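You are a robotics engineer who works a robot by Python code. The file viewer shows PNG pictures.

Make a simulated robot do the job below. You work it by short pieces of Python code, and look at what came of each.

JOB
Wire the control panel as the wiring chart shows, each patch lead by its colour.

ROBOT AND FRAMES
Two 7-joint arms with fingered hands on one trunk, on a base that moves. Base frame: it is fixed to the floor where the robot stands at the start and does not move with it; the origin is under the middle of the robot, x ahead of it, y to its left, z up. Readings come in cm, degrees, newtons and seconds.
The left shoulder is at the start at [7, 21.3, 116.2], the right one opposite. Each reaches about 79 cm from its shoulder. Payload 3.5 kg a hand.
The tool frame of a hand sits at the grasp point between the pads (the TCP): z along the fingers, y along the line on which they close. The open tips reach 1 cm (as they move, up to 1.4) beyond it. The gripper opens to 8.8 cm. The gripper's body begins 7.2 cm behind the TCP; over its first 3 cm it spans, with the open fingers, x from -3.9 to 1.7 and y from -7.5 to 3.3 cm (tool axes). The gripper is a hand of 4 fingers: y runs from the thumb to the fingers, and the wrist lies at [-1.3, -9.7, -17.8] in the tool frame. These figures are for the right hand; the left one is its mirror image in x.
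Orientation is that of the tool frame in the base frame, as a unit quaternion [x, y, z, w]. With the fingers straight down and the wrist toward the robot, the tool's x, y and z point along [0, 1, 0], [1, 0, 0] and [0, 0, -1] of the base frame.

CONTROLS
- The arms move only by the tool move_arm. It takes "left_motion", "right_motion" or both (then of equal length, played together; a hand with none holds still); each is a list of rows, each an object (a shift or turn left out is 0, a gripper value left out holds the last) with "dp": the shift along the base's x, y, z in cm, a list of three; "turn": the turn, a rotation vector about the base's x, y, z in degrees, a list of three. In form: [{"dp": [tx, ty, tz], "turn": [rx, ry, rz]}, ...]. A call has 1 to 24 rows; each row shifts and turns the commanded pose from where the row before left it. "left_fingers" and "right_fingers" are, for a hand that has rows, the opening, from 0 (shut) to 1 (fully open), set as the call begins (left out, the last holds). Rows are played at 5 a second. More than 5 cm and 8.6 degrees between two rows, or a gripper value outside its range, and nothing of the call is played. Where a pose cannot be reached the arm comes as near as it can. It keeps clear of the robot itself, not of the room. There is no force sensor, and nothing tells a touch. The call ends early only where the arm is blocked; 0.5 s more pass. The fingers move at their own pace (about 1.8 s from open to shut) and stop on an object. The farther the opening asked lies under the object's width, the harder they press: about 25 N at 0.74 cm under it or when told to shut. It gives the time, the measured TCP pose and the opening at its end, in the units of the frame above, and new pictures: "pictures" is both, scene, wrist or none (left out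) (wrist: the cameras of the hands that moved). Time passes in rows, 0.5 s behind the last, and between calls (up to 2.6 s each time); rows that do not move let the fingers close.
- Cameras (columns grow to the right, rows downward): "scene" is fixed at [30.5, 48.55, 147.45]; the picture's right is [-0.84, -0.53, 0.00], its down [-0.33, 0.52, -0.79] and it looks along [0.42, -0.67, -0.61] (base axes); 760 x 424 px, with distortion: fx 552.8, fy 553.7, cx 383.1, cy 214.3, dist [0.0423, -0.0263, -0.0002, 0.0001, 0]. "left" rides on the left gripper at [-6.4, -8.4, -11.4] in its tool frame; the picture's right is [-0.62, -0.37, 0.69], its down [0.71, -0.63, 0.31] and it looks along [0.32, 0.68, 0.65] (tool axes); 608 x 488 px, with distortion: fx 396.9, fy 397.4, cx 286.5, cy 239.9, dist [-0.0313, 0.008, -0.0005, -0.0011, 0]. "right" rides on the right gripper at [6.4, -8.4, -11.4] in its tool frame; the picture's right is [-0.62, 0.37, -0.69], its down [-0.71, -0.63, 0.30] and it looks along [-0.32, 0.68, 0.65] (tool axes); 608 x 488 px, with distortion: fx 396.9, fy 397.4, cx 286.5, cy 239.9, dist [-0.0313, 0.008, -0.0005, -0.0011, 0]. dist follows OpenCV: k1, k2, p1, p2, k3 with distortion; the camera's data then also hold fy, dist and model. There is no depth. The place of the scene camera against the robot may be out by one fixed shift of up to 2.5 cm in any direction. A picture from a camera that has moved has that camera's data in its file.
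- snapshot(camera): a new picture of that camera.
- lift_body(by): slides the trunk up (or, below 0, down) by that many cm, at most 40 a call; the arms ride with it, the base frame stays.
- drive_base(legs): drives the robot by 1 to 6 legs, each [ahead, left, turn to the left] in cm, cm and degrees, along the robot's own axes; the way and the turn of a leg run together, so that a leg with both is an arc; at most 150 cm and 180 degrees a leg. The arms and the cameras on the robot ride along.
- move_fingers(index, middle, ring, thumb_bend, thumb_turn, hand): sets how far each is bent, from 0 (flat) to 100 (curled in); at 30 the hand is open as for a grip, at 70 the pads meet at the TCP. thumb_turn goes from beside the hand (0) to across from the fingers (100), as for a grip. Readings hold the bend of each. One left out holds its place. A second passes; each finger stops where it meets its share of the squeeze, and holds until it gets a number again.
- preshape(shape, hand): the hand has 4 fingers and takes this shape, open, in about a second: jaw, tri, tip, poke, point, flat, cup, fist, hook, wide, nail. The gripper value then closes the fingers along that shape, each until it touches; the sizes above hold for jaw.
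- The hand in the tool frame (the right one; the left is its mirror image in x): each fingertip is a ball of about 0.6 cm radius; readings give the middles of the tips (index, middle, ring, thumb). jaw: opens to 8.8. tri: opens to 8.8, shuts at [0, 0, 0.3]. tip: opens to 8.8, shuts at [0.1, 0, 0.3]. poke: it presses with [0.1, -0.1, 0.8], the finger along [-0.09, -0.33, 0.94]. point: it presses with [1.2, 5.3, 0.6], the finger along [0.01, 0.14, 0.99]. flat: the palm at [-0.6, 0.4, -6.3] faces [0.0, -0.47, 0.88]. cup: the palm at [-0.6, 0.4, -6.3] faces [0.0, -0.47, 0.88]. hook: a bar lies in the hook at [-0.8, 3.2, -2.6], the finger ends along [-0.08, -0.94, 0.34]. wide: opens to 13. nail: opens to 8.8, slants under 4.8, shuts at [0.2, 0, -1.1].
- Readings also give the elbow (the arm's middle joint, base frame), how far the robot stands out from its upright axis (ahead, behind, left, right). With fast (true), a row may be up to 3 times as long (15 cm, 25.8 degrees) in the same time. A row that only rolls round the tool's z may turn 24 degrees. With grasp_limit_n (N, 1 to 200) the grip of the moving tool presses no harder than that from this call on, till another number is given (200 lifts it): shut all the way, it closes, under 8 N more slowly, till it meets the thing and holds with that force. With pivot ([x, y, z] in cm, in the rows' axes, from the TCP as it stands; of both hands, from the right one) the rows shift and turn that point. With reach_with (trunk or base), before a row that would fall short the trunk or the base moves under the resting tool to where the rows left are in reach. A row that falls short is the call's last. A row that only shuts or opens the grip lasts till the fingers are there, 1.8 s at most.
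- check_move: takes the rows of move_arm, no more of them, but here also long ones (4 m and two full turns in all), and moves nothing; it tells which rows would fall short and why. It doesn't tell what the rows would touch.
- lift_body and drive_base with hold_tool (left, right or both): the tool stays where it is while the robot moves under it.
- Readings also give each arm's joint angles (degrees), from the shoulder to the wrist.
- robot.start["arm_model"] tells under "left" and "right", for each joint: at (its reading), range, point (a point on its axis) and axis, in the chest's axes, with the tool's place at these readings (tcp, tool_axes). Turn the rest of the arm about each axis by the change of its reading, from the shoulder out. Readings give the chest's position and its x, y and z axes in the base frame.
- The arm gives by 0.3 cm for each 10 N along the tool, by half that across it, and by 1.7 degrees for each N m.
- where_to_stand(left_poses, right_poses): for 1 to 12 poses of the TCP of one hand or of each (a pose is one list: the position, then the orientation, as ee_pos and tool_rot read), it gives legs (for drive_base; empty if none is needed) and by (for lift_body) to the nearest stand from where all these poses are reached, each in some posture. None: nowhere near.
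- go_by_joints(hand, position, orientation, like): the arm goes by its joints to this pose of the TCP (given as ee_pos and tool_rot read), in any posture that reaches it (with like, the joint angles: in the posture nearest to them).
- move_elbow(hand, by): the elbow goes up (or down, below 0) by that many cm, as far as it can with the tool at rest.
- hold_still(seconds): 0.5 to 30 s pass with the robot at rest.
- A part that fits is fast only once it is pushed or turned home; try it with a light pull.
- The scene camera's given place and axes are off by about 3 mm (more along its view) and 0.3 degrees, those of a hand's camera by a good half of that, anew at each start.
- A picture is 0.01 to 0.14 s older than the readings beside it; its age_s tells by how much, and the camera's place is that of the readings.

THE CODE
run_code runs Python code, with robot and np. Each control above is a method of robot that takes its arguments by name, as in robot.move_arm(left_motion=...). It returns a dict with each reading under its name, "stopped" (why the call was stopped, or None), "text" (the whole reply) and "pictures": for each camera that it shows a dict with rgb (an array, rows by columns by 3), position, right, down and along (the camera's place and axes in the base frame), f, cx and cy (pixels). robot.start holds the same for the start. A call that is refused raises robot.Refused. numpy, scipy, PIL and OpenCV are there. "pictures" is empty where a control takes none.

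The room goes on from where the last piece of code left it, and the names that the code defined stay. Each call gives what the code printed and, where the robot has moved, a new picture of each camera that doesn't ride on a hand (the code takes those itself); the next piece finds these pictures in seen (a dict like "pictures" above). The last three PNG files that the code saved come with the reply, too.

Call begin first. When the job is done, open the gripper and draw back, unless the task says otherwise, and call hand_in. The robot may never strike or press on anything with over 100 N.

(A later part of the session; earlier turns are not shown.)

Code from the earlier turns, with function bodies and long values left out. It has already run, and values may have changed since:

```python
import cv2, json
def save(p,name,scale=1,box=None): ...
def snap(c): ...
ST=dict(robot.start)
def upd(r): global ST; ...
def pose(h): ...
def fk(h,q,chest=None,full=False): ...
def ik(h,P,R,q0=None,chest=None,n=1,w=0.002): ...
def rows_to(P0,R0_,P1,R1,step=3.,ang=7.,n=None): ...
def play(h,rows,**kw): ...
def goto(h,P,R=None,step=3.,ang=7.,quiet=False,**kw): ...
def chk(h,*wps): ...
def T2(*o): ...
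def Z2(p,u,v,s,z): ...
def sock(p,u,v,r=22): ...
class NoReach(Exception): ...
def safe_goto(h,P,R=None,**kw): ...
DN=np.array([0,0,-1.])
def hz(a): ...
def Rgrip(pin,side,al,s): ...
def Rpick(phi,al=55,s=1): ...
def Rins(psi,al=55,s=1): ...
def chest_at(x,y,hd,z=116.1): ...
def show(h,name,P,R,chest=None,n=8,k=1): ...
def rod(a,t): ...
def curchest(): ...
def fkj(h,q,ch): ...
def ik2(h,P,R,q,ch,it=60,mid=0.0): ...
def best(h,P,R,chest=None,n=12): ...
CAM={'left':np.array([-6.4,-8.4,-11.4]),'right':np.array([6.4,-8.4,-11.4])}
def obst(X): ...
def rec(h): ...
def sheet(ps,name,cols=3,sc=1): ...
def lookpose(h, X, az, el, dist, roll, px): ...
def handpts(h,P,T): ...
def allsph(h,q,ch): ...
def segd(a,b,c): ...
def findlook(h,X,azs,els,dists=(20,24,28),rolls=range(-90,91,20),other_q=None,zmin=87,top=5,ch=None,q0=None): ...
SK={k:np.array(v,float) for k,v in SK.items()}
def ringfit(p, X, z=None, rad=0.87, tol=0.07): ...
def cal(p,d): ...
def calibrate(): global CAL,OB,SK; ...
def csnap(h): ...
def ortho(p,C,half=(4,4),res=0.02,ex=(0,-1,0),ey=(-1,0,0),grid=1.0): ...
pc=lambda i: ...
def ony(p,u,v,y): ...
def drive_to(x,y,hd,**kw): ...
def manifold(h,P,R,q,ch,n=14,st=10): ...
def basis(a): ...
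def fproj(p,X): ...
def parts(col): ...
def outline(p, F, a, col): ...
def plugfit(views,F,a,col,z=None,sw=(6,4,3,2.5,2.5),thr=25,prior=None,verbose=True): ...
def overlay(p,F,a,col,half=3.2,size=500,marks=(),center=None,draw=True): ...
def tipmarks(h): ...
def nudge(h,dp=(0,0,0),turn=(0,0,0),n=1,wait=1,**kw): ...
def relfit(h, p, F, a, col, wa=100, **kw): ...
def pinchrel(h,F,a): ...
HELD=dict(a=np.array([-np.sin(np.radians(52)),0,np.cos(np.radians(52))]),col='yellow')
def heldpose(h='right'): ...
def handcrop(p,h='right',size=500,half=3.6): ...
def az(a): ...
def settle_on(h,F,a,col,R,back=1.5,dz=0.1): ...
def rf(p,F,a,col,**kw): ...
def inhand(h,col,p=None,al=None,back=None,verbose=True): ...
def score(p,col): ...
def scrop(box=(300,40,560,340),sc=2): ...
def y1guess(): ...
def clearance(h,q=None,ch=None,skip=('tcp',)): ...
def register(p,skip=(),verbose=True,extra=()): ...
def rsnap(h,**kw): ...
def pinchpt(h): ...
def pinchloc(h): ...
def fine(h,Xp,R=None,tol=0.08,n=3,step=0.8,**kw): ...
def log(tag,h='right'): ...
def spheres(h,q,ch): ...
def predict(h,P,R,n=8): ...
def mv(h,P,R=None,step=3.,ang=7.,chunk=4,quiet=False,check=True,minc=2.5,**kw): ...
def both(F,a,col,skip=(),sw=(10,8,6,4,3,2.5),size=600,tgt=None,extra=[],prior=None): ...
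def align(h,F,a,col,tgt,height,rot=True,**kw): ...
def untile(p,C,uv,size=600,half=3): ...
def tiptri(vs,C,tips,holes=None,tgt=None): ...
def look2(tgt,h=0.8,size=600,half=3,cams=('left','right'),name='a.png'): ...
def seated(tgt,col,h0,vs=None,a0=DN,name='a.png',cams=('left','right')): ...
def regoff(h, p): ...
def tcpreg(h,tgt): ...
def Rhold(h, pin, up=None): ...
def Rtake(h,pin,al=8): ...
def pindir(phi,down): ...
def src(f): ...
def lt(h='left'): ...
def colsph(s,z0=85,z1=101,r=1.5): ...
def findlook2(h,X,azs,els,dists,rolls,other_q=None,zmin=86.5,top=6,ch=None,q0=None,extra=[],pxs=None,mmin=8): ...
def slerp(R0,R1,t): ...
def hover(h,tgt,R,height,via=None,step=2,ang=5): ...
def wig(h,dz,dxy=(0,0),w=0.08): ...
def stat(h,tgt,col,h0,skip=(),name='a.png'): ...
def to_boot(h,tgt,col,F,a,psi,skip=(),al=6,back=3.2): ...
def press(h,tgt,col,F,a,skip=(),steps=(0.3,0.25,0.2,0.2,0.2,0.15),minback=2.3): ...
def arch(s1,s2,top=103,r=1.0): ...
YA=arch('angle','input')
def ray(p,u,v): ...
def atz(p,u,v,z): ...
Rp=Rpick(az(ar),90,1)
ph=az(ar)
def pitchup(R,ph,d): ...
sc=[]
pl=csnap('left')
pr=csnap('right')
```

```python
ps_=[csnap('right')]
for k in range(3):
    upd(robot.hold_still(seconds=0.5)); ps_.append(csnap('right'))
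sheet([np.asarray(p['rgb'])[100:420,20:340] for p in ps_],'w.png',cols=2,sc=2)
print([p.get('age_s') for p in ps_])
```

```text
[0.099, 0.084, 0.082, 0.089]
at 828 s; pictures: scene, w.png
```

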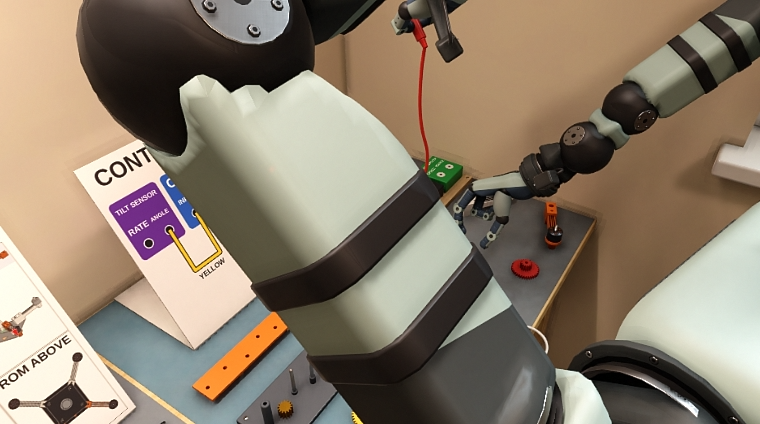

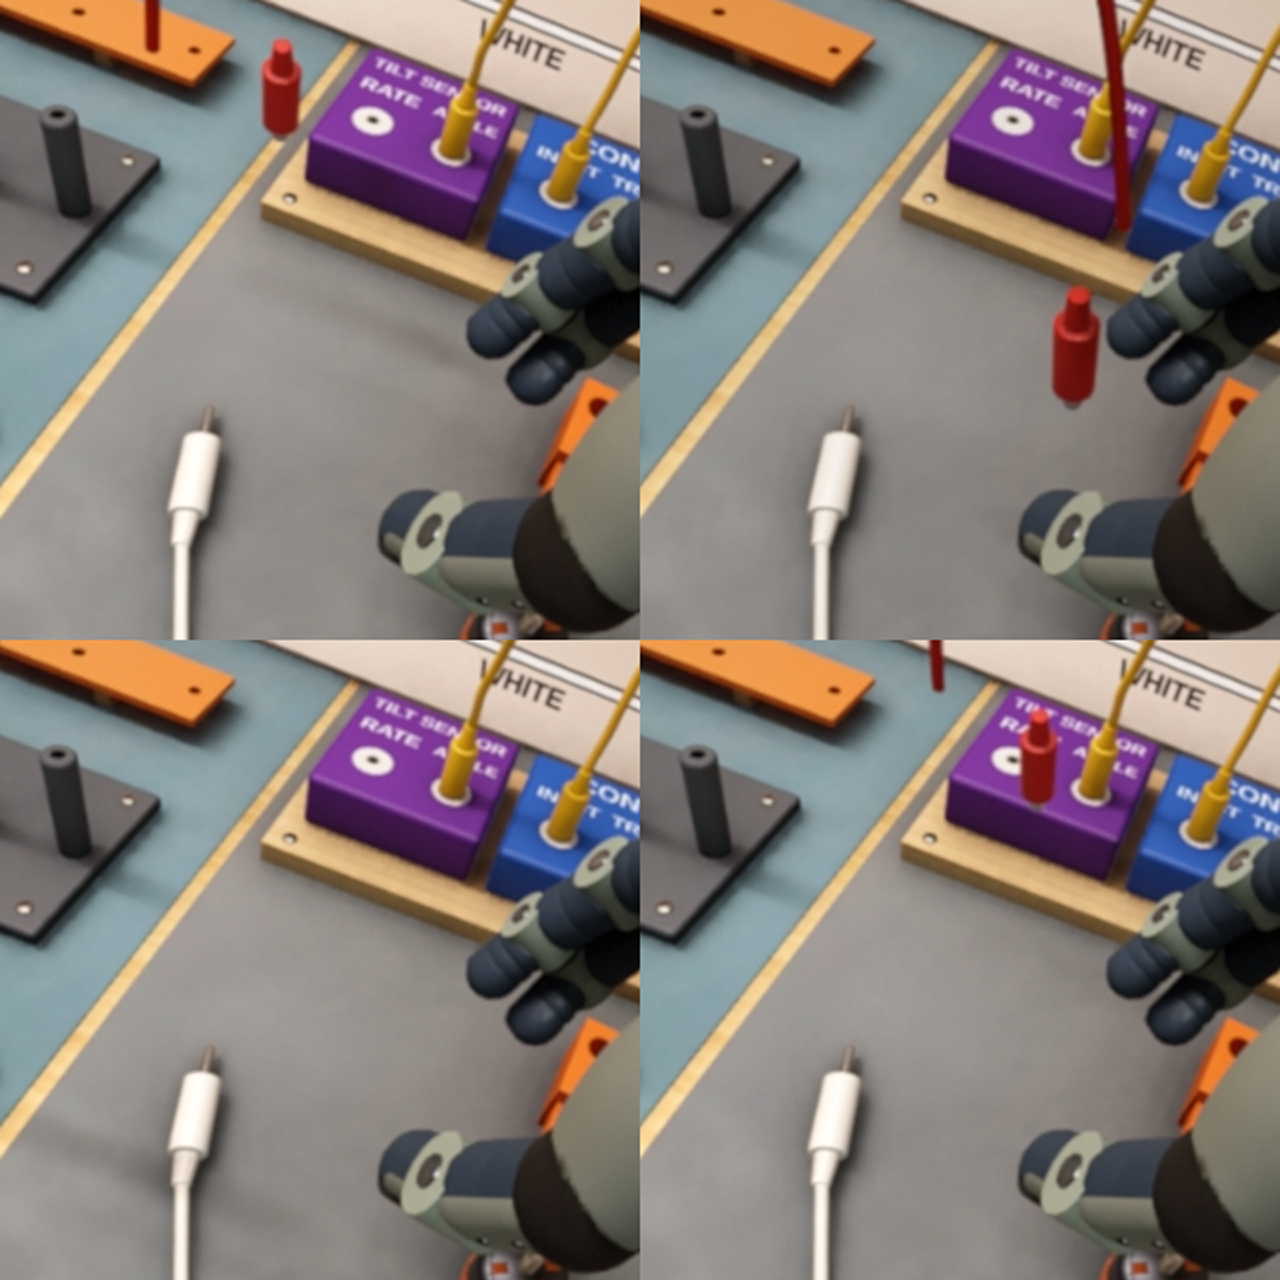

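```python
def guess(p,u,v,wpx):
    o,d=ray(p,u,v); return o+d*(1.16*397/wpx)/(d@p['along'])
for p,(u,v,w) in zip([ps_[0],ps_[1],ps_[3]],[(20+281/2,100+100/2,18.5),(20+(1076-640)/2,100+362/2,22.5),(20+(1038-640)/2,100+(770-640)/2,17.5)]):
    C=guess(p,u,v,w); F,a=plugfit([p],C+[0,0,-1.3],DN,'red',sw=(8,6,4,3,2.5),prior=lambda Fn,an:10*(an-DN)); print(C)
print(heldpose('left'))
```

```text
F [68.36 -3.69 86.52] a [ 0.11  0.01 -0.99] az 5.1 n [89] med 0.12 bias [0.4]
[65.91 -4.66 89.61]
F [ 59.2  -12.26  87.6 ] a [-0.05 -0.18 -0.98] az -104.2 n [94] med 0.15 bias [0.09]
[ 58.58 -12.14  89.51]
F [68.75 -8.05 86.92] a [ 0.15 -0.11 -0.98] az -36.1 n [48] med 0.08 bias [0.46]
[67.13 -8.23 89.15]
(array([ 62.39,  -6.83, 125.95]), array([ 0.69, -0.31,  0.65]))
at 828 s; pictures: none, as the robot has not moved
```

```python
upd(robot.hold_still(seconds=30))
def watch(h='right',n=4,box=(20,60,340,420)):
    ps_=[csnap(h)]
    for k in range(n-1):
        upd(robot.hold_still(seconds=0.5)); ps_.append(csnap(h))
    sheet([np.asarray(p['rgb'])[box[1]:box[3],box[0]:box[2]] for p in ps_],'w.png',cols=n,sc=1)
    return ps_
ps_=watch(); print(ST['left_finger_gap'])
```

```text
0.63
at 863 s; pictures: scene, w.png
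```

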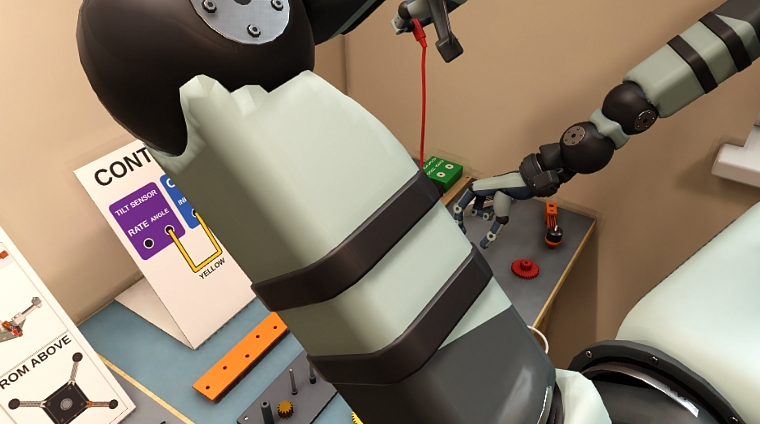

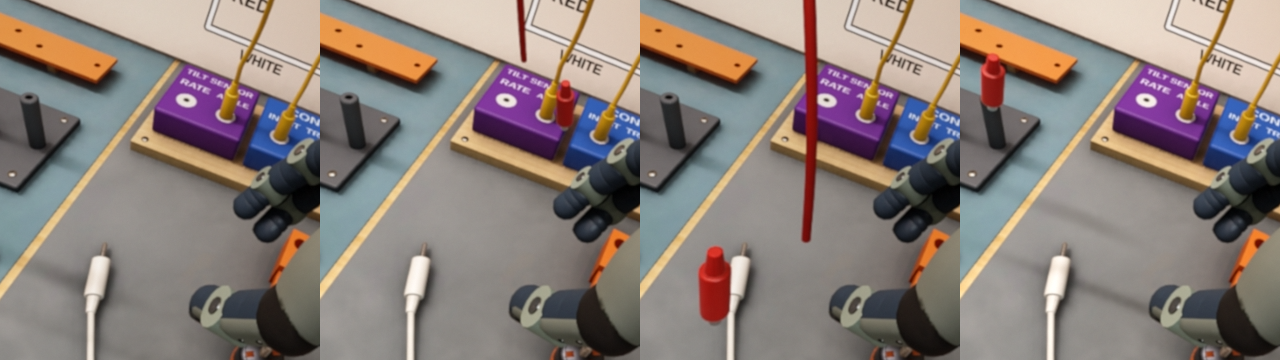

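```python
try: mv('right',[59,-7.5,93],Rins(80,30,-1),step=1.0)
except NoReach as e: print('NR',e)
upd(robot.hold_still(seconds=6))
ps_=watch(box=(60,60,420,488)); print(ST['left_finger_gap'])
```

```text
right [59.19 -7.48 92.93] err [ 0.19  0.02 -0.07] 0.4 q [127.  32.  30. 124.   5.  20. -14.] elb [ 33. -30. 130.] gap 3.1 [(9.5, 'elbow', 'wall'), (15.8, 'fore', 'wall')]
0.62
at 878 s; pictures: scene, w.png
```

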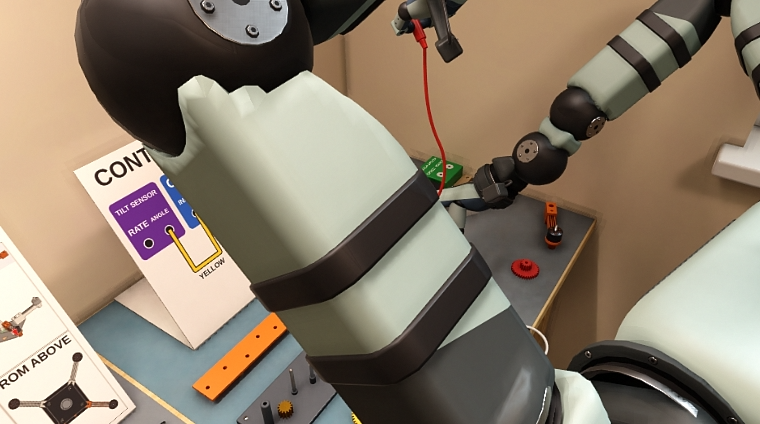

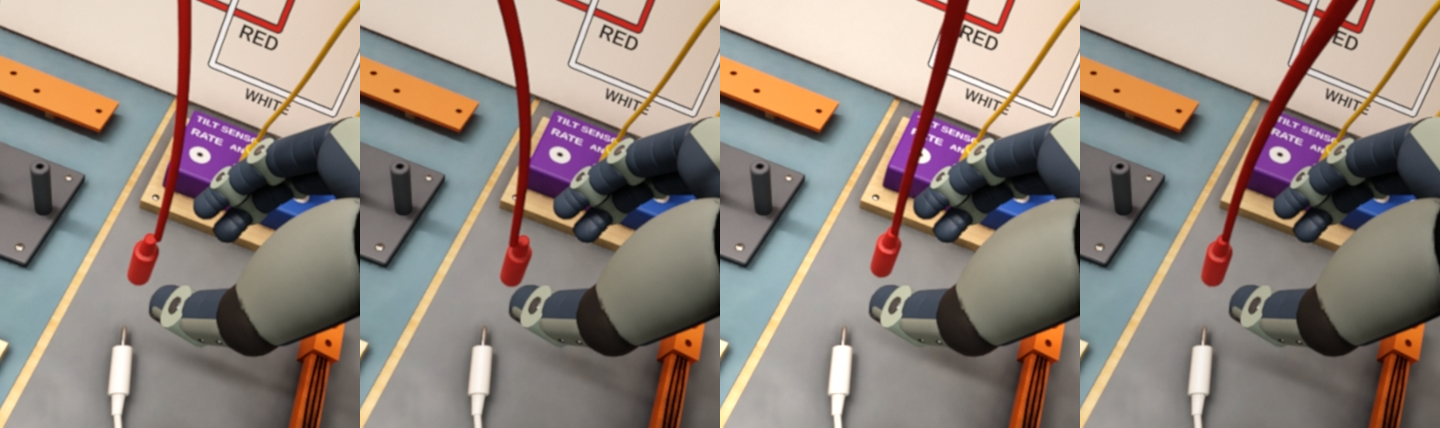

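```python
upd(robot.hold_still(seconds=5))
ps_=watch(box=(60,60,420,488))
def redblob(p,box=(150,250,300,400)):
    S=score(p,'red'); m=(S>S[box[1]:box[3],box[0]:box[2]].max()*0.5).astype(np.uint8); m[:box[1]]=0;m[box[3]:]=0;m[:,:box[0]]=0;m[:,box[2]:]=0
    d=cv2.distanceTransform(m,cv2.DIST_L2,5); k=d>d.max()*0.85; v,u=np.nonzero(k); return u.mean(),v.mean(),2*d.max()
Fs=[];ov=[]
for p in ps_:
    u,v,w=redblob(p); C=guess(p,u,v,w); F,a=plugfit([p],C+[0,0,-1.3],DN,'red',sw=(8,6,4,3,2.5),prior=lambda Fn,an:20*(an-DN)); Fs.append(F); ov.append(overlay(p,F,a,'red',size=360))
sheet(ov,'a.png',cols=4)
```

```text
F [61.16 -5.98 86.83] a [-0.01  0.   -1.  ] az 150.7 n [90] med 0.18 bias [0.2]
F [61.09 -6.35 86.68] a [-0.01 -0.01 -1.  ] az -157.2 n [89] med 0.23 bias [0.28]
F [61.16 -6.19 86.66] a [-0.01 -0.   -1.  ] az -172.6 n [90] med 0.12 bias [0.35]
F [61.19 -6.19 86.6 ] a [-0.02 -0.   -1.  ] az -174.7 n [90] med 0.10 bias [0.36]
at 886 s; pictures: scene, w.png, a.png
```

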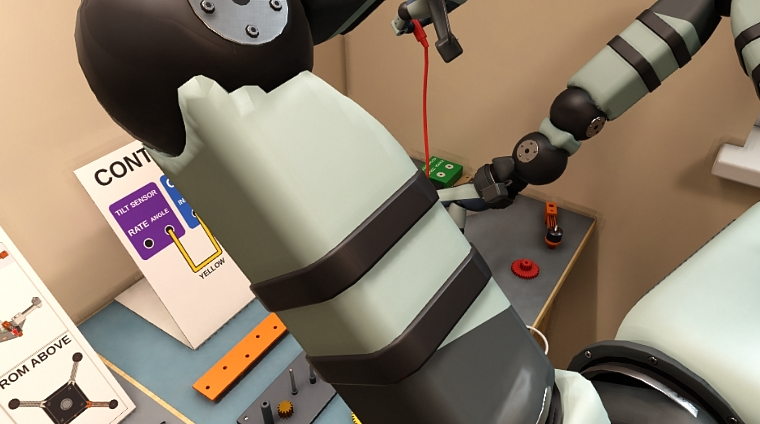

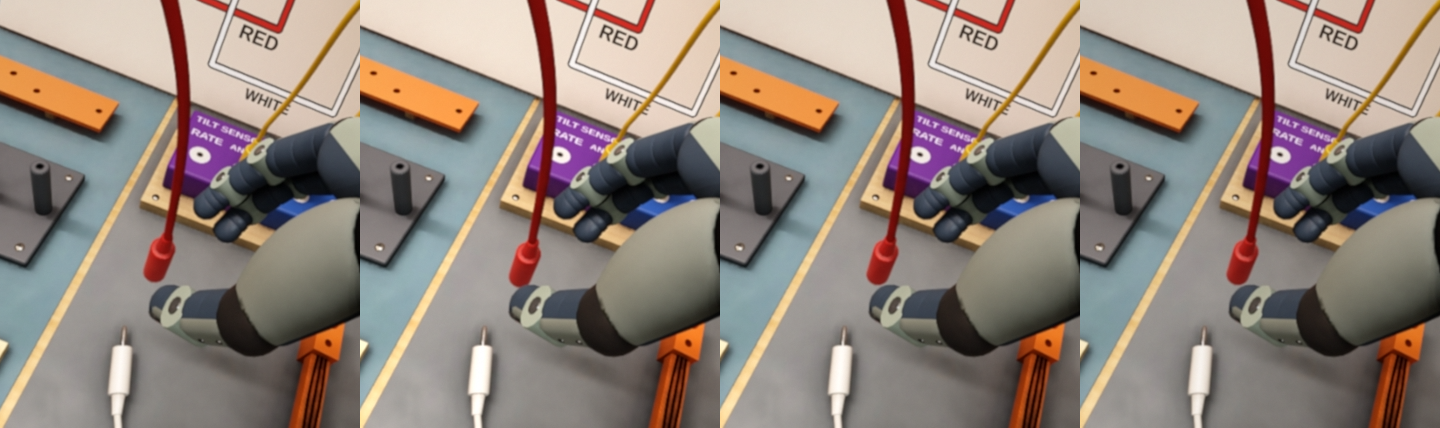

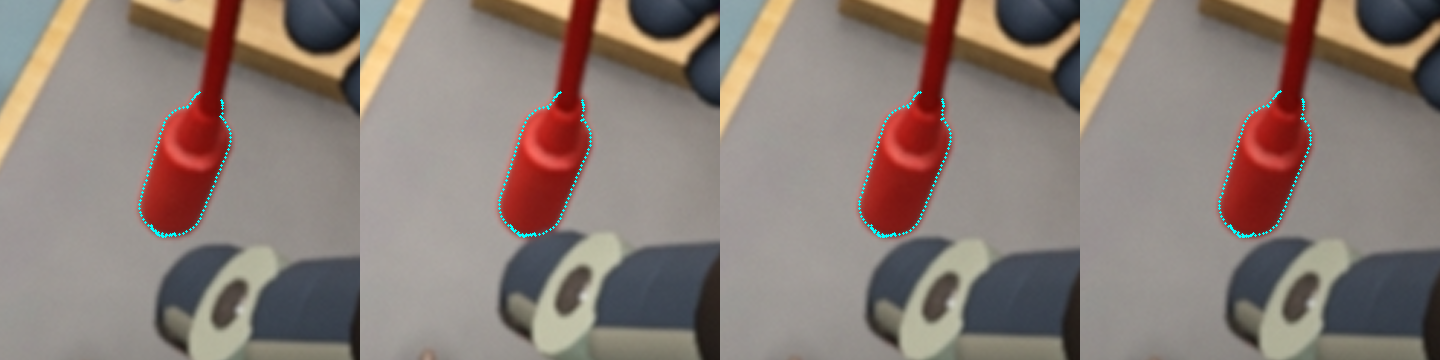

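```python
RT=Rins(80,30,-1)
pA=ps_[-1]
mv('right',[60.5,-12,92],RT,step=1.5,quiet=True)
mv('right',[62,-11,89],RT,step=1.5)
upd(robot.hold_still(seconds=1))
pB=csnap('right')
F,a=plugfit([pA,pB],np.mean(Fs,0),DN,'red',sw=(14,10,8,6,4,3,2.5),prior=lambda Fn,an:20*(an-DN))
sheet([overlay(p,F,a,'red',size=500) for p in (pA,pB)]+[pB],'a.png',cols=3)
```

```text
right [ 62.26 -11.25  88.97] err [ 0.26 -0.25 -0.03] 0.3 q [118.  34.  29. 114.  -1.  16. -23.] elb [ 34. -31. 125.] gap 3.1 [(8.1, 'elbow', 'wall'), (11.3, 'palm', 'panel')]
F [60.4  -6.2  87.91] a [ 0. -0. -1.] az -88.8 n [80, 98] med 0.26 bias [-0.54 -0.83]
at 890 s; pictures: scene, a.png
```

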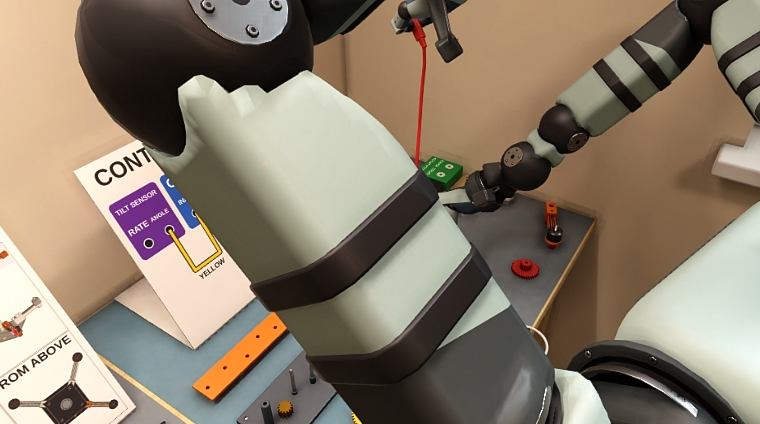

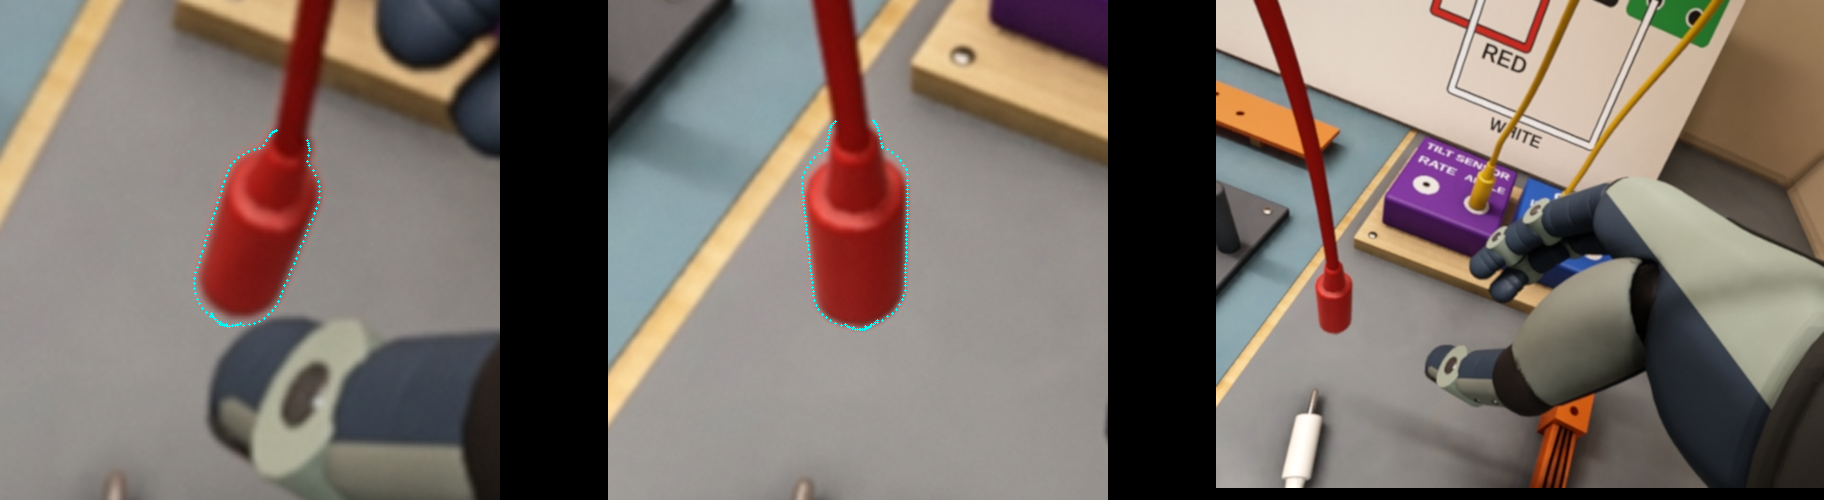

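```python
G=F-1.75*a
fine('right',G-hz(80)*2.5,RT,n=1,step=1)
upd(robot.hold_still(seconds=0.5)); pC=csnap('right')
F,a=plugfit([pA,pB,pC],F,DN,'red',sw=(8,6,4,3,2.5),prior=lambda Fn,an:20*(an-DN))
G=F-1.75*a
fine('right',G,RT,n=2,step=0.5)
ps_=[]
for k in range(3):
    upd(robot.hold_still(seconds=0.5)); ps_.append(csnap('right'))
ov=[]
for p in ps_:
    d=F-p['position'];d/=np.linalg.norm(d)
    F1,a1=plugfit([p],F,DN,'red',sw=(8,6,4,3,2.5),prior=lambda Fn,an:np.r_[20*(an-DN),10*((Fn-F)@d)],verbose=False)
    P,R=pose('right'); print(F1,'plug@1.75 rel pinch (tool)',R.inv().apply(F1-1.75*a1-pinchpt('right')))
    ov.append(overlay(p,F1,a1,'red',size=500,marks=lt('right')))
sheet(ov,'a.png',cols=3)
```

```text
pinch [59.82 -8.61 89.69] err [-0.14  0.05  0.03] 0.2 gap 3.1 (8.6, 'elbow', 'wall')
F [60.56 -6.11 87.57] a [ 0.01  0.   -1.  ] az 15.5 n [70, 105, 100] med 0.42 bias [-0.21 -0.4  -0.33]
  pinch [60.38 -6.13 89.24] err [-0.16 -0.01 -0.08] 0.2 gap 3.1 (10.3, 'elbow', 'wall')
  pinch [60.43 -6.21 89.25] err [-0.11 -0.09 -0.07] 0.2 gap 3.1 (10.3, 'elbow', 'wall')
[60.54 -6.09 87.5 ] plug@1.75 rel pinch (tool) [0.14 0.09 0.1 ]
[60.54 -6.08 87.51] plug@1.75 rel pinch (tool) [0.15 0.08 0.09]
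[60.54 -6.08 87.51] plug@1.75 rel pinch (tool) [0.14 0.08 0.09]
at 895 s; pictures: scene, a.png
```

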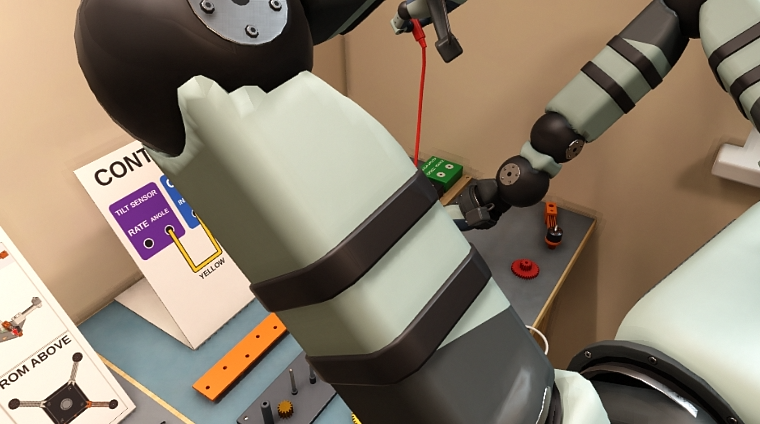

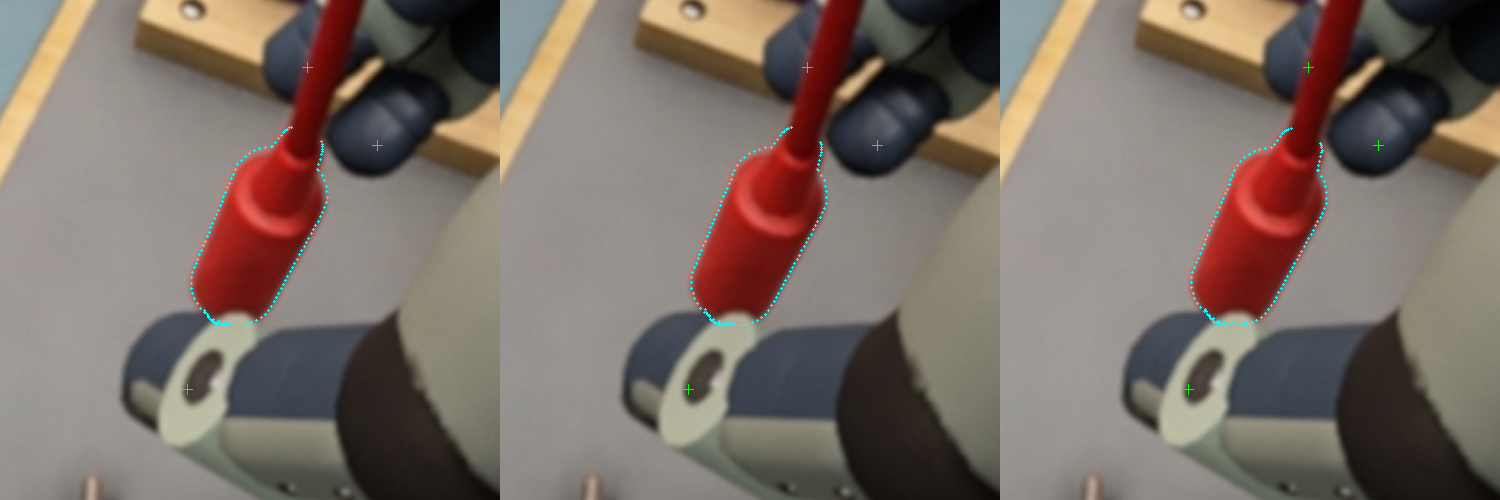

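```python
P,R=pose('right')
nudge('right',R.apply([0.13,0.05,0.05]),wait=1)
play('right',[{}]*7,fingers=0.0,grasp_limit_n=5)
ims=[]; log('shut','right')
HL=dict(HELD)
ims.append(inhand('right','red',al=20,back=1.75))
nudge('left',[0,0,-3],n=3,wait=2)
ims.append(inhand('right','red')); log('slack','right')
sheet(ims,'a.png',cols=4)
```

```text
shut 898.4 0.46 [0.7, 0.43, 0.27] [-0.86, 0.95, 0.22] [0.07, -0.93, 0.23] [70.0, 66.0, 100.0, 67.0, 100.0]
in hand: alpha 25 yaw -6 back 2.08 off -0.38 gap 0.46
in hand: alpha 22 yaw -9 back 2.03 off -0.36 gap 0.47
slack 899.9 0.47 [0.7, 0.43, 0.27] [-0.86, 0.95, 0.22] [0.07, -0.93, 0.23] [71.0, 66.0, 100.0, 67.0, 100.0]
at 900 s; pictures: scene, a.png
```

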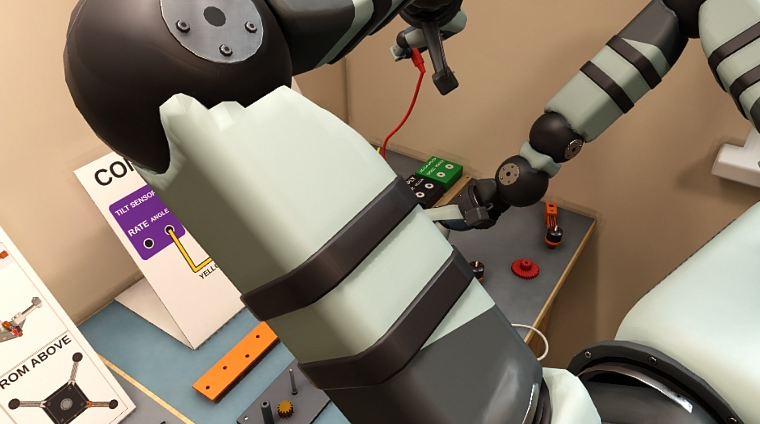

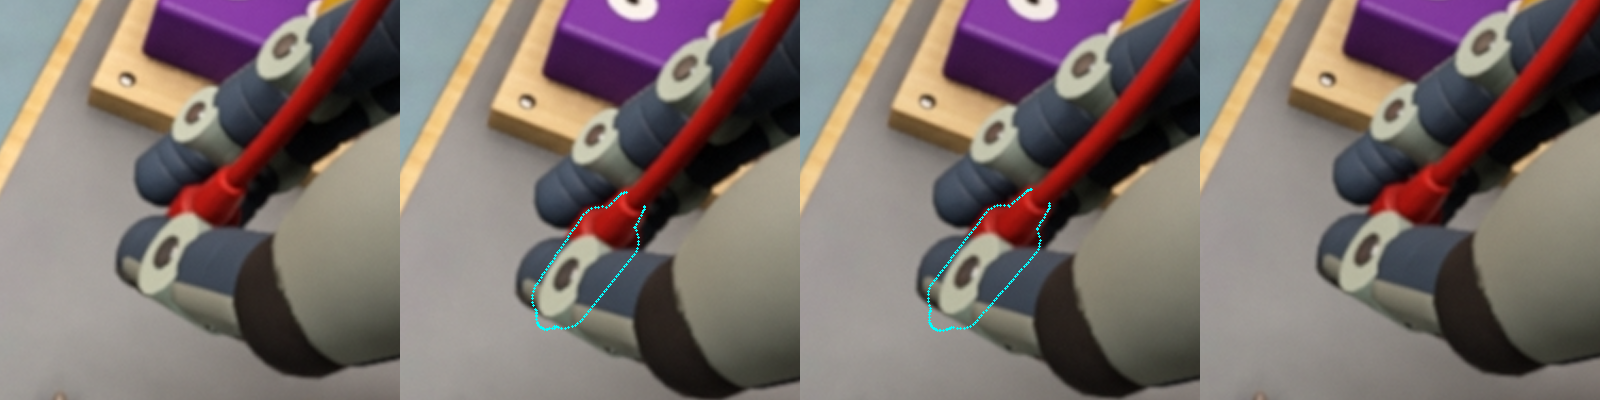

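```python
HR=dict(HELD)
qr=best('right',SK['power']+[0,0,2.2],Rins(80,18,-1))[0][1]; print(qr,clearance('right',qr))
res=findlook2('left',SK['power']+[0,0,1.5],azs=(-35,-20,-5,10),els=(16,22,28),dists=(20,23,27),rolls=range(-30,131,20),other_q=qr,top=12,zmin=86,extra=YA)
for r in res[:12]:
    P,R=r[2],r[3]; print(P.round(0),'z',R.apply([0,0,1]).round(2),'pin',R.apply([1,0,0]).round(2),'cam',(P+R.apply(CAM['left'])).round(0))
```

```text
[ 95.    32.46  59.69  72.49  24.9   -2.11 -45.44] [(5.9, 'palm', 'panel'), (8.8, 'elbow', 'wall')]
37 {'az': -20, 'el': 16, 'dist': 23, 'roll': 50, 'px': (450, 170), 'm': 21, 'cl': 8.7} [ 67. -12.  88.] [ 77.  -2.  76.  85.  49.  87. -30.]
38 {'az': -35, 'el': 16, 'dist': 27, 'roll': 70, 'px': (330, 110), 'm': 26, 'cl': 8.7} [66. -8. 87.] [ 95.   3.  64.  98.  52.  56. -36.]
39 {'az': -35, 'el': 16, 'dist': 27, 'roll': 70, 'px': (480, 90), 'm': 25, 'cl': 10.3} [67. -6. 92.] [ 80.   9.  80. 102.  59.  88. -47.]
39 {'az': -35, 'el': 16, 'dist': 27, 'roll': 70, 'px': (450, 170), 'm': 29, 'cl': 10.3} [67. -9. 92.] [ 97.   6.  57. 104.  26.  75. -55.]
39 {'az': -35, 'el': 16, 'dist': 27, 'roll': 50, 'px': (480, 90), 'm': 31, 'cl': 9.3} [67. -6. 89.] [ 80.  12.  76. 104.  51.  84. -31.]
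41 {'az': -35, 'el': 22, 'dist': 27, 'roll': 50, 'px': (450, 170), 'm': 34, 'cl': 10.7} [67. -8. 91.] [ 93.  11.  64. 104.  33.  69. -37.]
41 {'az': -35, 'el': 16, 'dist': 27, 'roll': 50, 'px': (450, 170), 'm': 31, 'cl': 9.5} [67. -8. 89.] [ 95.   8.  51. 105.  10.  76. -47.]
41 {'az': -35, 'el': 22, 'dist': 27, 'roll': 70, 'px': (330, 110), 'm': 24, 'cl': 9.9} [66. -8. 89.] [101.   1.  63.  96.  54.  43. -32.]
41 {'az': -35, 'el': 28, 'dist': 27, 'roll': 50, 'px': (330, 110), 'm': 29, 'cl': 9.2} [65. -8. 88.] [101.   6.  64.  96.  48.  35. -22.]
42 {'az': -35, 'el': 22, 'dist': 27, 'roll': 30, 'px': (450, 170), 'm': 36, 'cl': 8.5} [66. -8. 88.] [ 90.  13.  61. 105.  22.  71. -27.]
42 {'az': -20, 'el': 22, 'dist': 23, 'roll': 10, 'px': (480, 280), 'm': 21, 'cl': 7.2} [ 67. -13.  88.] [ 80.  -2.  57.  87.  -0.  91. -23.]
42 {'az': -35, 'el': 22, 'dist': 27, 'roll': 50, 'px': (480, 280), 'm': 32, 'cl': 12.3} [ 67. -11.  94.] [ 97.   9.  44. 103. -28.  67. -79.]
[ 67. -12.  88.] z [ 0.6  -0.15 -0.78] pin [0.3  0.95 0.05] cam [ 52. -14.  92.]
[66. -8. 87.] z [ 0.45  0.   -0.89] pin [0.63 0.71 0.32] cam [52. -6. 93.]
[67. -6. 92.] z [ 0.69 -0.01 -0.73] pin [0.44 0.81 0.4 ] cam [52. -6. 93.]
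[67. -9. 92.] z [ 0.67 -0.15 -0.73] pin [0.57 0.73 0.38] cam [52. -6. 93.]
[67. -6. 89.] z [ 0.54 -0.17 -0.82] pin [0.4  0.91 0.08] cam [52. -6. 93.]
[67. -8. 91.] z [ 0.47 -0.25 -0.84] pin [0.55 0.84 0.06] cam [53. -7. 96.]
[67. -8. 89.] z [ 0.54 -0.3  -0.78] pin [0.54 0.84 0.05] cam [52. -6. 93.]
[66. -8. 89.] z [ 0.37  0.06 -0.93] pin [0.66 0.69 0.3 ] cam [53. -7. 96.]
[65. -8. 88.] z [ 0.11 -0.1  -0.99] pin [ 0.59  0.81 -0.02] cam [54. -8. 98.]
[66. -8. 88.] z [ 0.36 -0.42 -0.83] pin [ 0.41  0.87 -0.26] cam [53. -7. 96.]
[ 67. -13.  88.] z [ 0.6  -0.52 -0.6 ] pin [ 0.16  0.82 -0.55] cam [ 53. -14.  94.]
[ 67. -11.  94.] z [ 0.55 -0.43 -0.71] pin [0.66 0.75 0.06] cam [53. -7. 96.]
at 900 s; pictures: none, as the robot has not moved
```

```python
PL_,RL_=lookpose('left',SK['power']+[0,0,1.5],-35,22,27,50,(450,170))
sc=[]
try:
    mv('right',[62,-12,93],RT,step=1.5)
    mv('left',[63,-3,114],slerp(pose('left')[1],RL_,0.3),step=1.5,ang=5); 
    mv('right',[64,-21,93],Rins(80,22,-1),step=1.5); sc.append(scrop((300,0,600,300),2))
    mv('left',[63,-4,103],slerp(pose('left')[1],RL_,0.7),step=1.5,ang=5); sc.append(scrop((300,0,600,300),2))
except NoReach as e: print('NR',e)
print(ST['left_finger_gap'],ST['right_finger_gap'])
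sheet(sc,'a.png',cols=2); sheet([csnap('left'),csnap('right')],'w.png',cols=2)
```

```text
right [ 62.12 -12.05  93.04] err [ 0.12 -0.05  0.04] 0.4 q [126.  35.  28. 116.   3.  12. -19.] elb [ 33. -31. 128.] gap 0.5 [(8.1, 'elbow', 'wall'), (13.2, 'fore', 'wall')]
left [ 62.94  -3.03 114.14] err [-0.06 -0.03  0.14] 0.3 q [131.  30.  79. 123.  49.  21. -70.] elb [ 54.  36. 133.] gap 0.67 [(18.5, 'upper', 'scenecam'), (18.7, 'elbow', 'scenecam')]
right [ 63.87 -20.79  92.82] err [-0.13  0.21 -0.18] 0.2 q [128.  36.  23. 105.   5.   0. -26.] elb [ 31. -31. 129.] gap 0.51 [(7.7, 'elbow', 'wall'), (10.4, 'fore', 'wall')]
left [ 63.03  -3.97 102.98] err [ 0.03  0.03 -0.02] 0.3 q [119.  14.  70. 126.  66.  53. -13.] elb [ 56.  27. 129.] gap 0.69 [(23.1, 'upper', 'scenecam'), (24.1, 'palm', 'panel')]
0.69 0.31
at 910 s; pictures: scene, a.png, w.png
```

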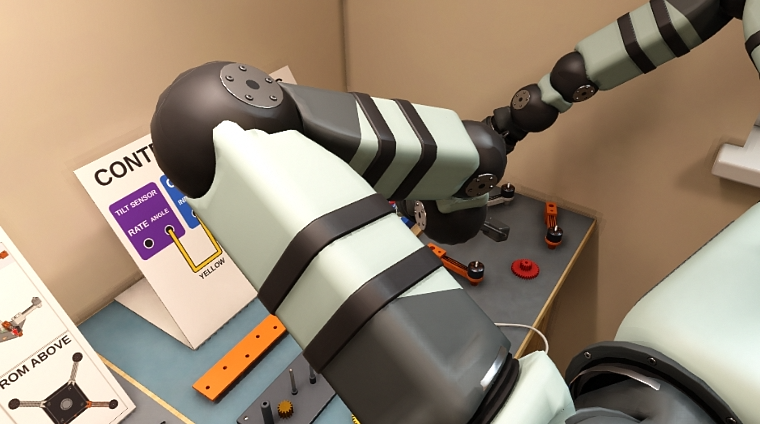

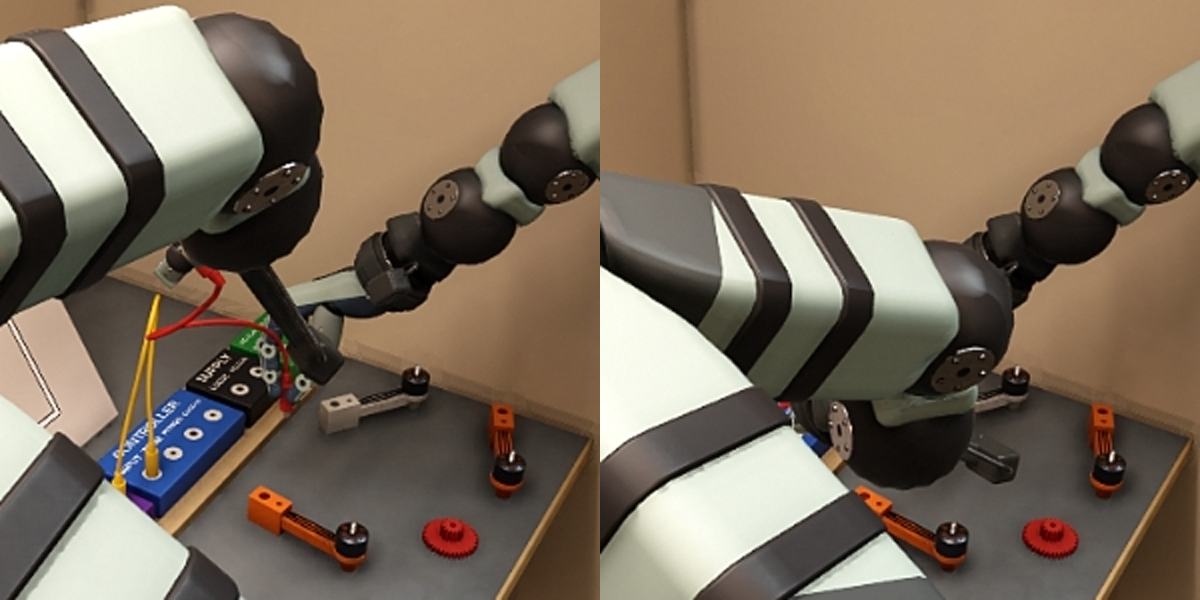

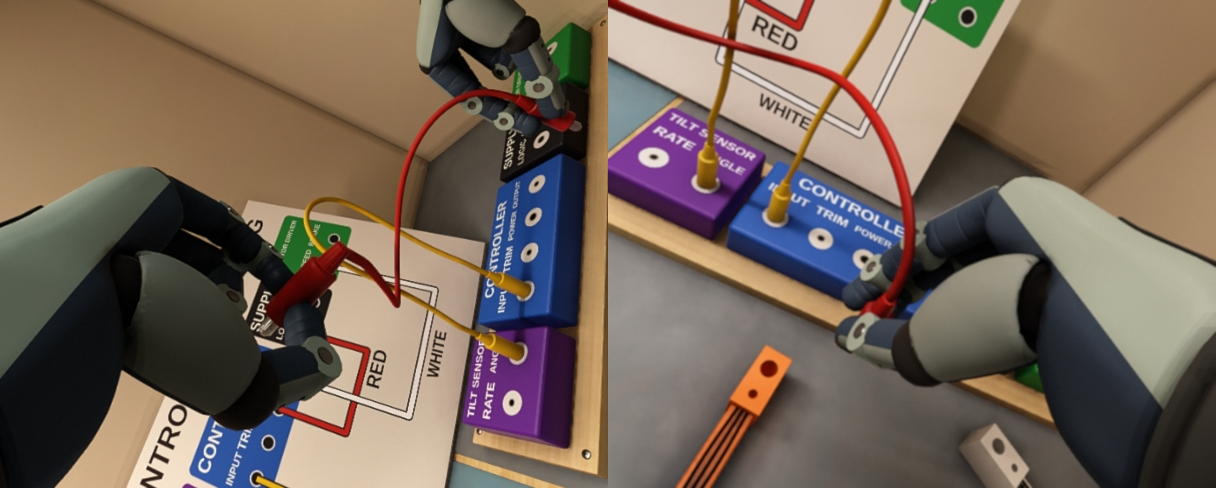

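```python
pl=csnap('left');pr=csnap('right'); HELD.update(HR)
F,a=heldpose('right')
F,a=plugfit([pl,pr],F,a,'red',sw=(10,8,6,4,3,2.5))
def report(h,F,a):
    P,R=pose(h);s=-1 if h=='right' else 1;X=pinchpt(h);at=R.inv().apply(a);w=X-F
    print('alpha %.0f yaw %.0f back %.2f'%(np.degrees(np.arctan2(s*at[0],at[2])),np.degrees(np.arcsin(at[1])),-w@a),'axis at pinch (tool)',R.inv().apply(F+(w@a)*a-P),'tips',np.array(ST[h+'_fingertips'])[[0,1,3]].tolist(),'gap',ST[h+'_finger_gap'])
report('right',F,a)
sheet([overlay(p,F,a,'red',size=600,half=3.5,marks=lt('right')) for p in (pl,pr)],'a.png',cols=2)
```

```text
F [ 63.66 -21.01  90.88] a [-0.03 -0.03 -1.  ] az -136.4 n [68, 35] med 0.25 bias [-0.07  0.24]
alpha 24 yaw -1 back 1.67 axis at pinch (tool) [-0.28 -0.1   0.19] tips [[0.7, 0.43, 0.27], [-0.86, 0.95, 0.22], [0.03, -0.88, 0.36]] gap 0.31
at 910 s; pictures: a.png
```

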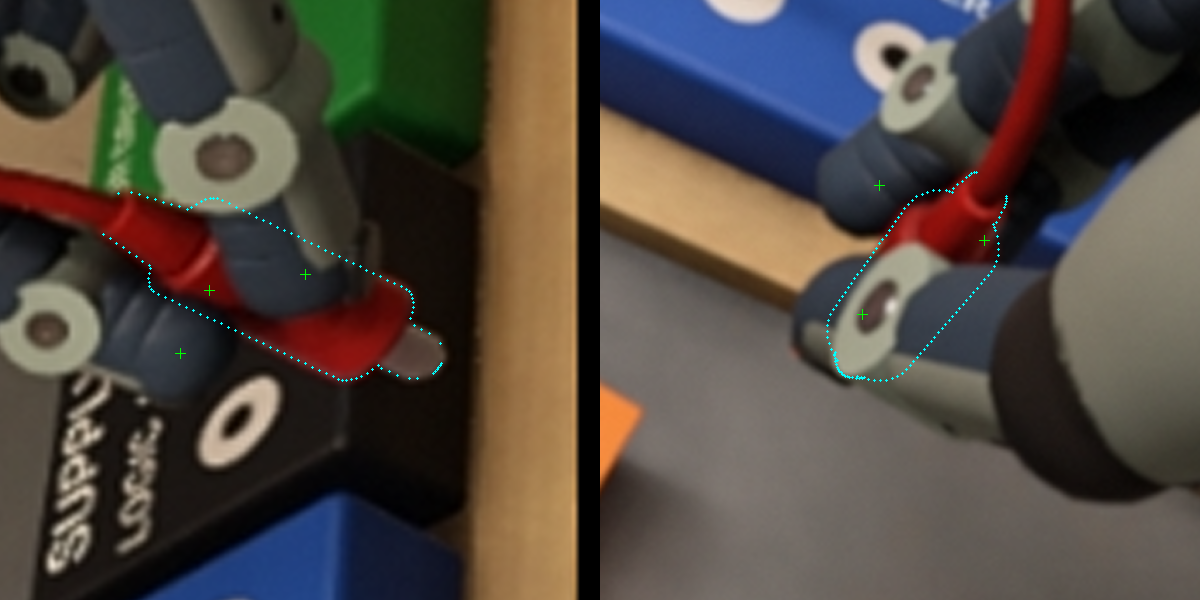

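```python
P,R=pose('right'); HELD.update(F=R.inv().apply(F-P),a=R.inv().apply(a),col='red'); HR=dict(HELD)
try:
    RI=Rins(80,24,-1)
    hover('right','power',RI,5,step=1.5); hover('right','power',RI,2.2,step=1)
    vA=rsnap('left',skip=('power','input','angle'))
    mv('left',PL_+[-2,1,3],RL_,step=1.5,ang=5)
    mv('left',PL_,RL_,step=1,ang=5)
except NoReach as e: print('NR',e)
print(ST['left_finger_gap'],ST['right_finger_gap'])
sheet([vA,csnap('left'),csnap('right')],'w.png',cols=3)
```

```text
right [ 73.16 -21.03  91.66] err [-0.11  0.05 -0.14] 0.2 q [114.  25.  29.  78.   2. -11. -21.] elb [ 38. -28. 125.] gap 0.3 [(11.0, 'elbow', 'wall'), (11.4, 'palm', 'panel')]
right [ 73.49 -21.25  89.01] err [ 0.22 -0.17  0.01] 0.3 q [110.  25.  29.  76.  -0. -10. -22.] elb [ 39. -28. 123.] gap 0.3 [(8.6, 'palm', 'panel'), (11.1, 'elbow', 'wall')]
reg 7 [0.1  0.21 0.06 0.01 0.08 0.1 ] rms 0.12
left [65.33 -7.46 93.96] err [0.06 0.03 0.22] 0.4 q [103.   4.  64. 110.  64.  66.  -2.] elb [ 58.  22. 121.] gap 0.6 [(14.5, 'palm', 'panel'), (16.1, 'cam', 'table')]
left [67.18 -8.76 90.51] err [-0.09 -0.27 -0.23] 0.5 q [103.   1.  54. 104.  47.  64.  -9.] elb [ 57.  20. 121.] gap 0.59 [(10.9, 'palm', 'panel'), (13.0, 'cam', 'table')]
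0.59 0.49
at 918 s; pictures: scene, w.png
```

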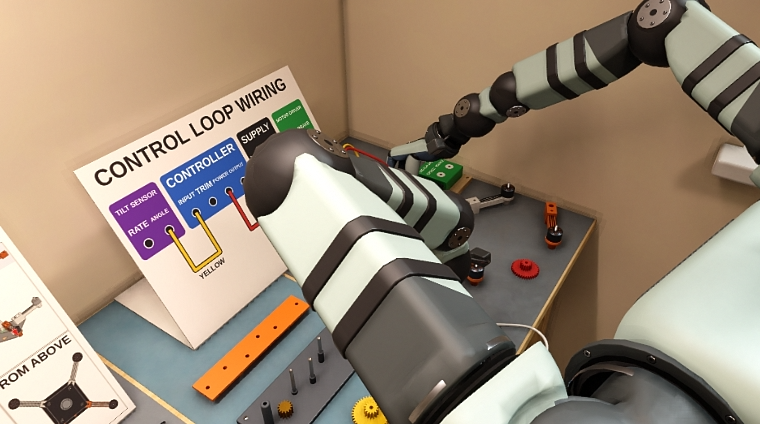

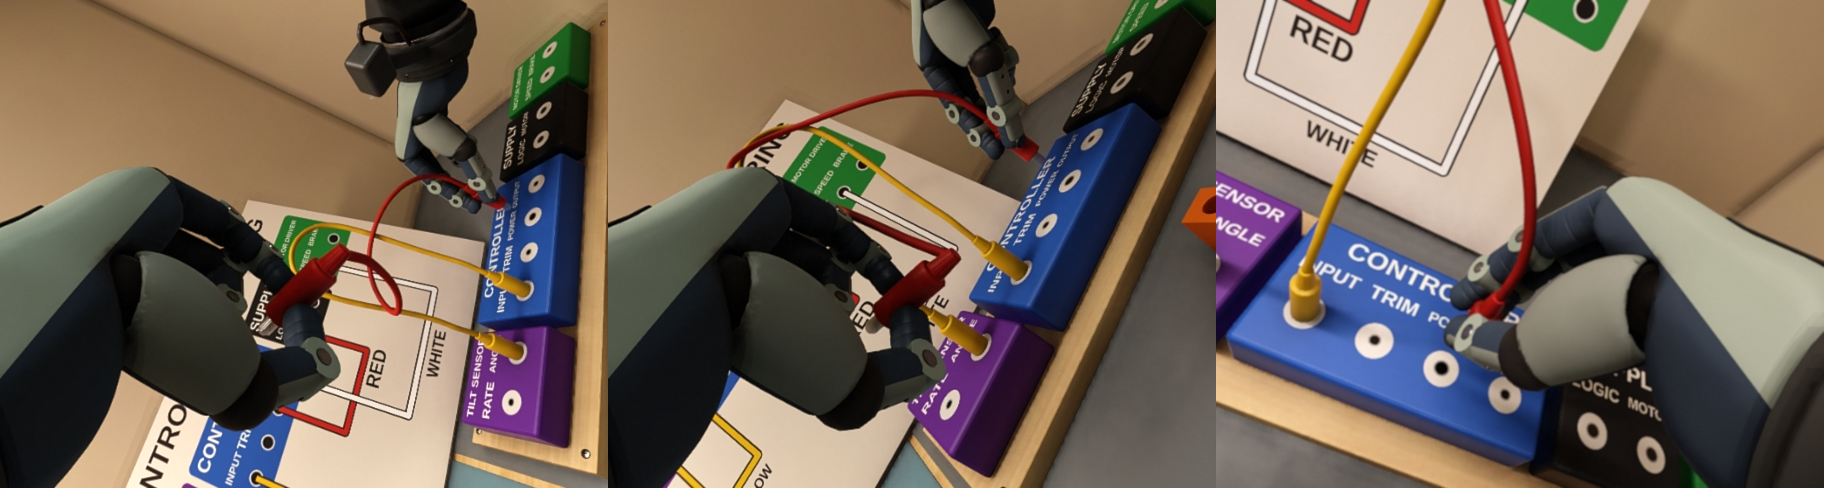

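```python
F,a=heldpose('right')
SKP=('input','angle')
F,a,vs=both(F,a,'red',skip=('power',)+SKP,tgt='power',extra=[vA],size=480)
report('right',F,a)
```

```text
reg 5 [ 0.09  0.12  0.07 -0.04  0.05  0.25] rms 0.05
reg 3 [-0.12  0.   -0.02  0.03 -0.1  -0.03] rms 0.07
F [ 73.46 -21.36  86.81] a [-0.07  0.03 -1.  ] az 156.3 n [60, 32, 61] med 0.22 bias [-0.13  0.22 -0.26]
tip [ 73.4  -21.33  85.86] rel [ 0.32 -0.09  1.96] tilt 4.4
alpha 23 yaw -4 back 1.96 axis at pinch (tool) [-0.22  0.16  0.16] tips [[0.7, 0.43, 0.27], [-0.86, 0.95, 0.22], [-0.01, -0.99, 0.16]] gap 0.49
at 918 s; pictures: a.png
```

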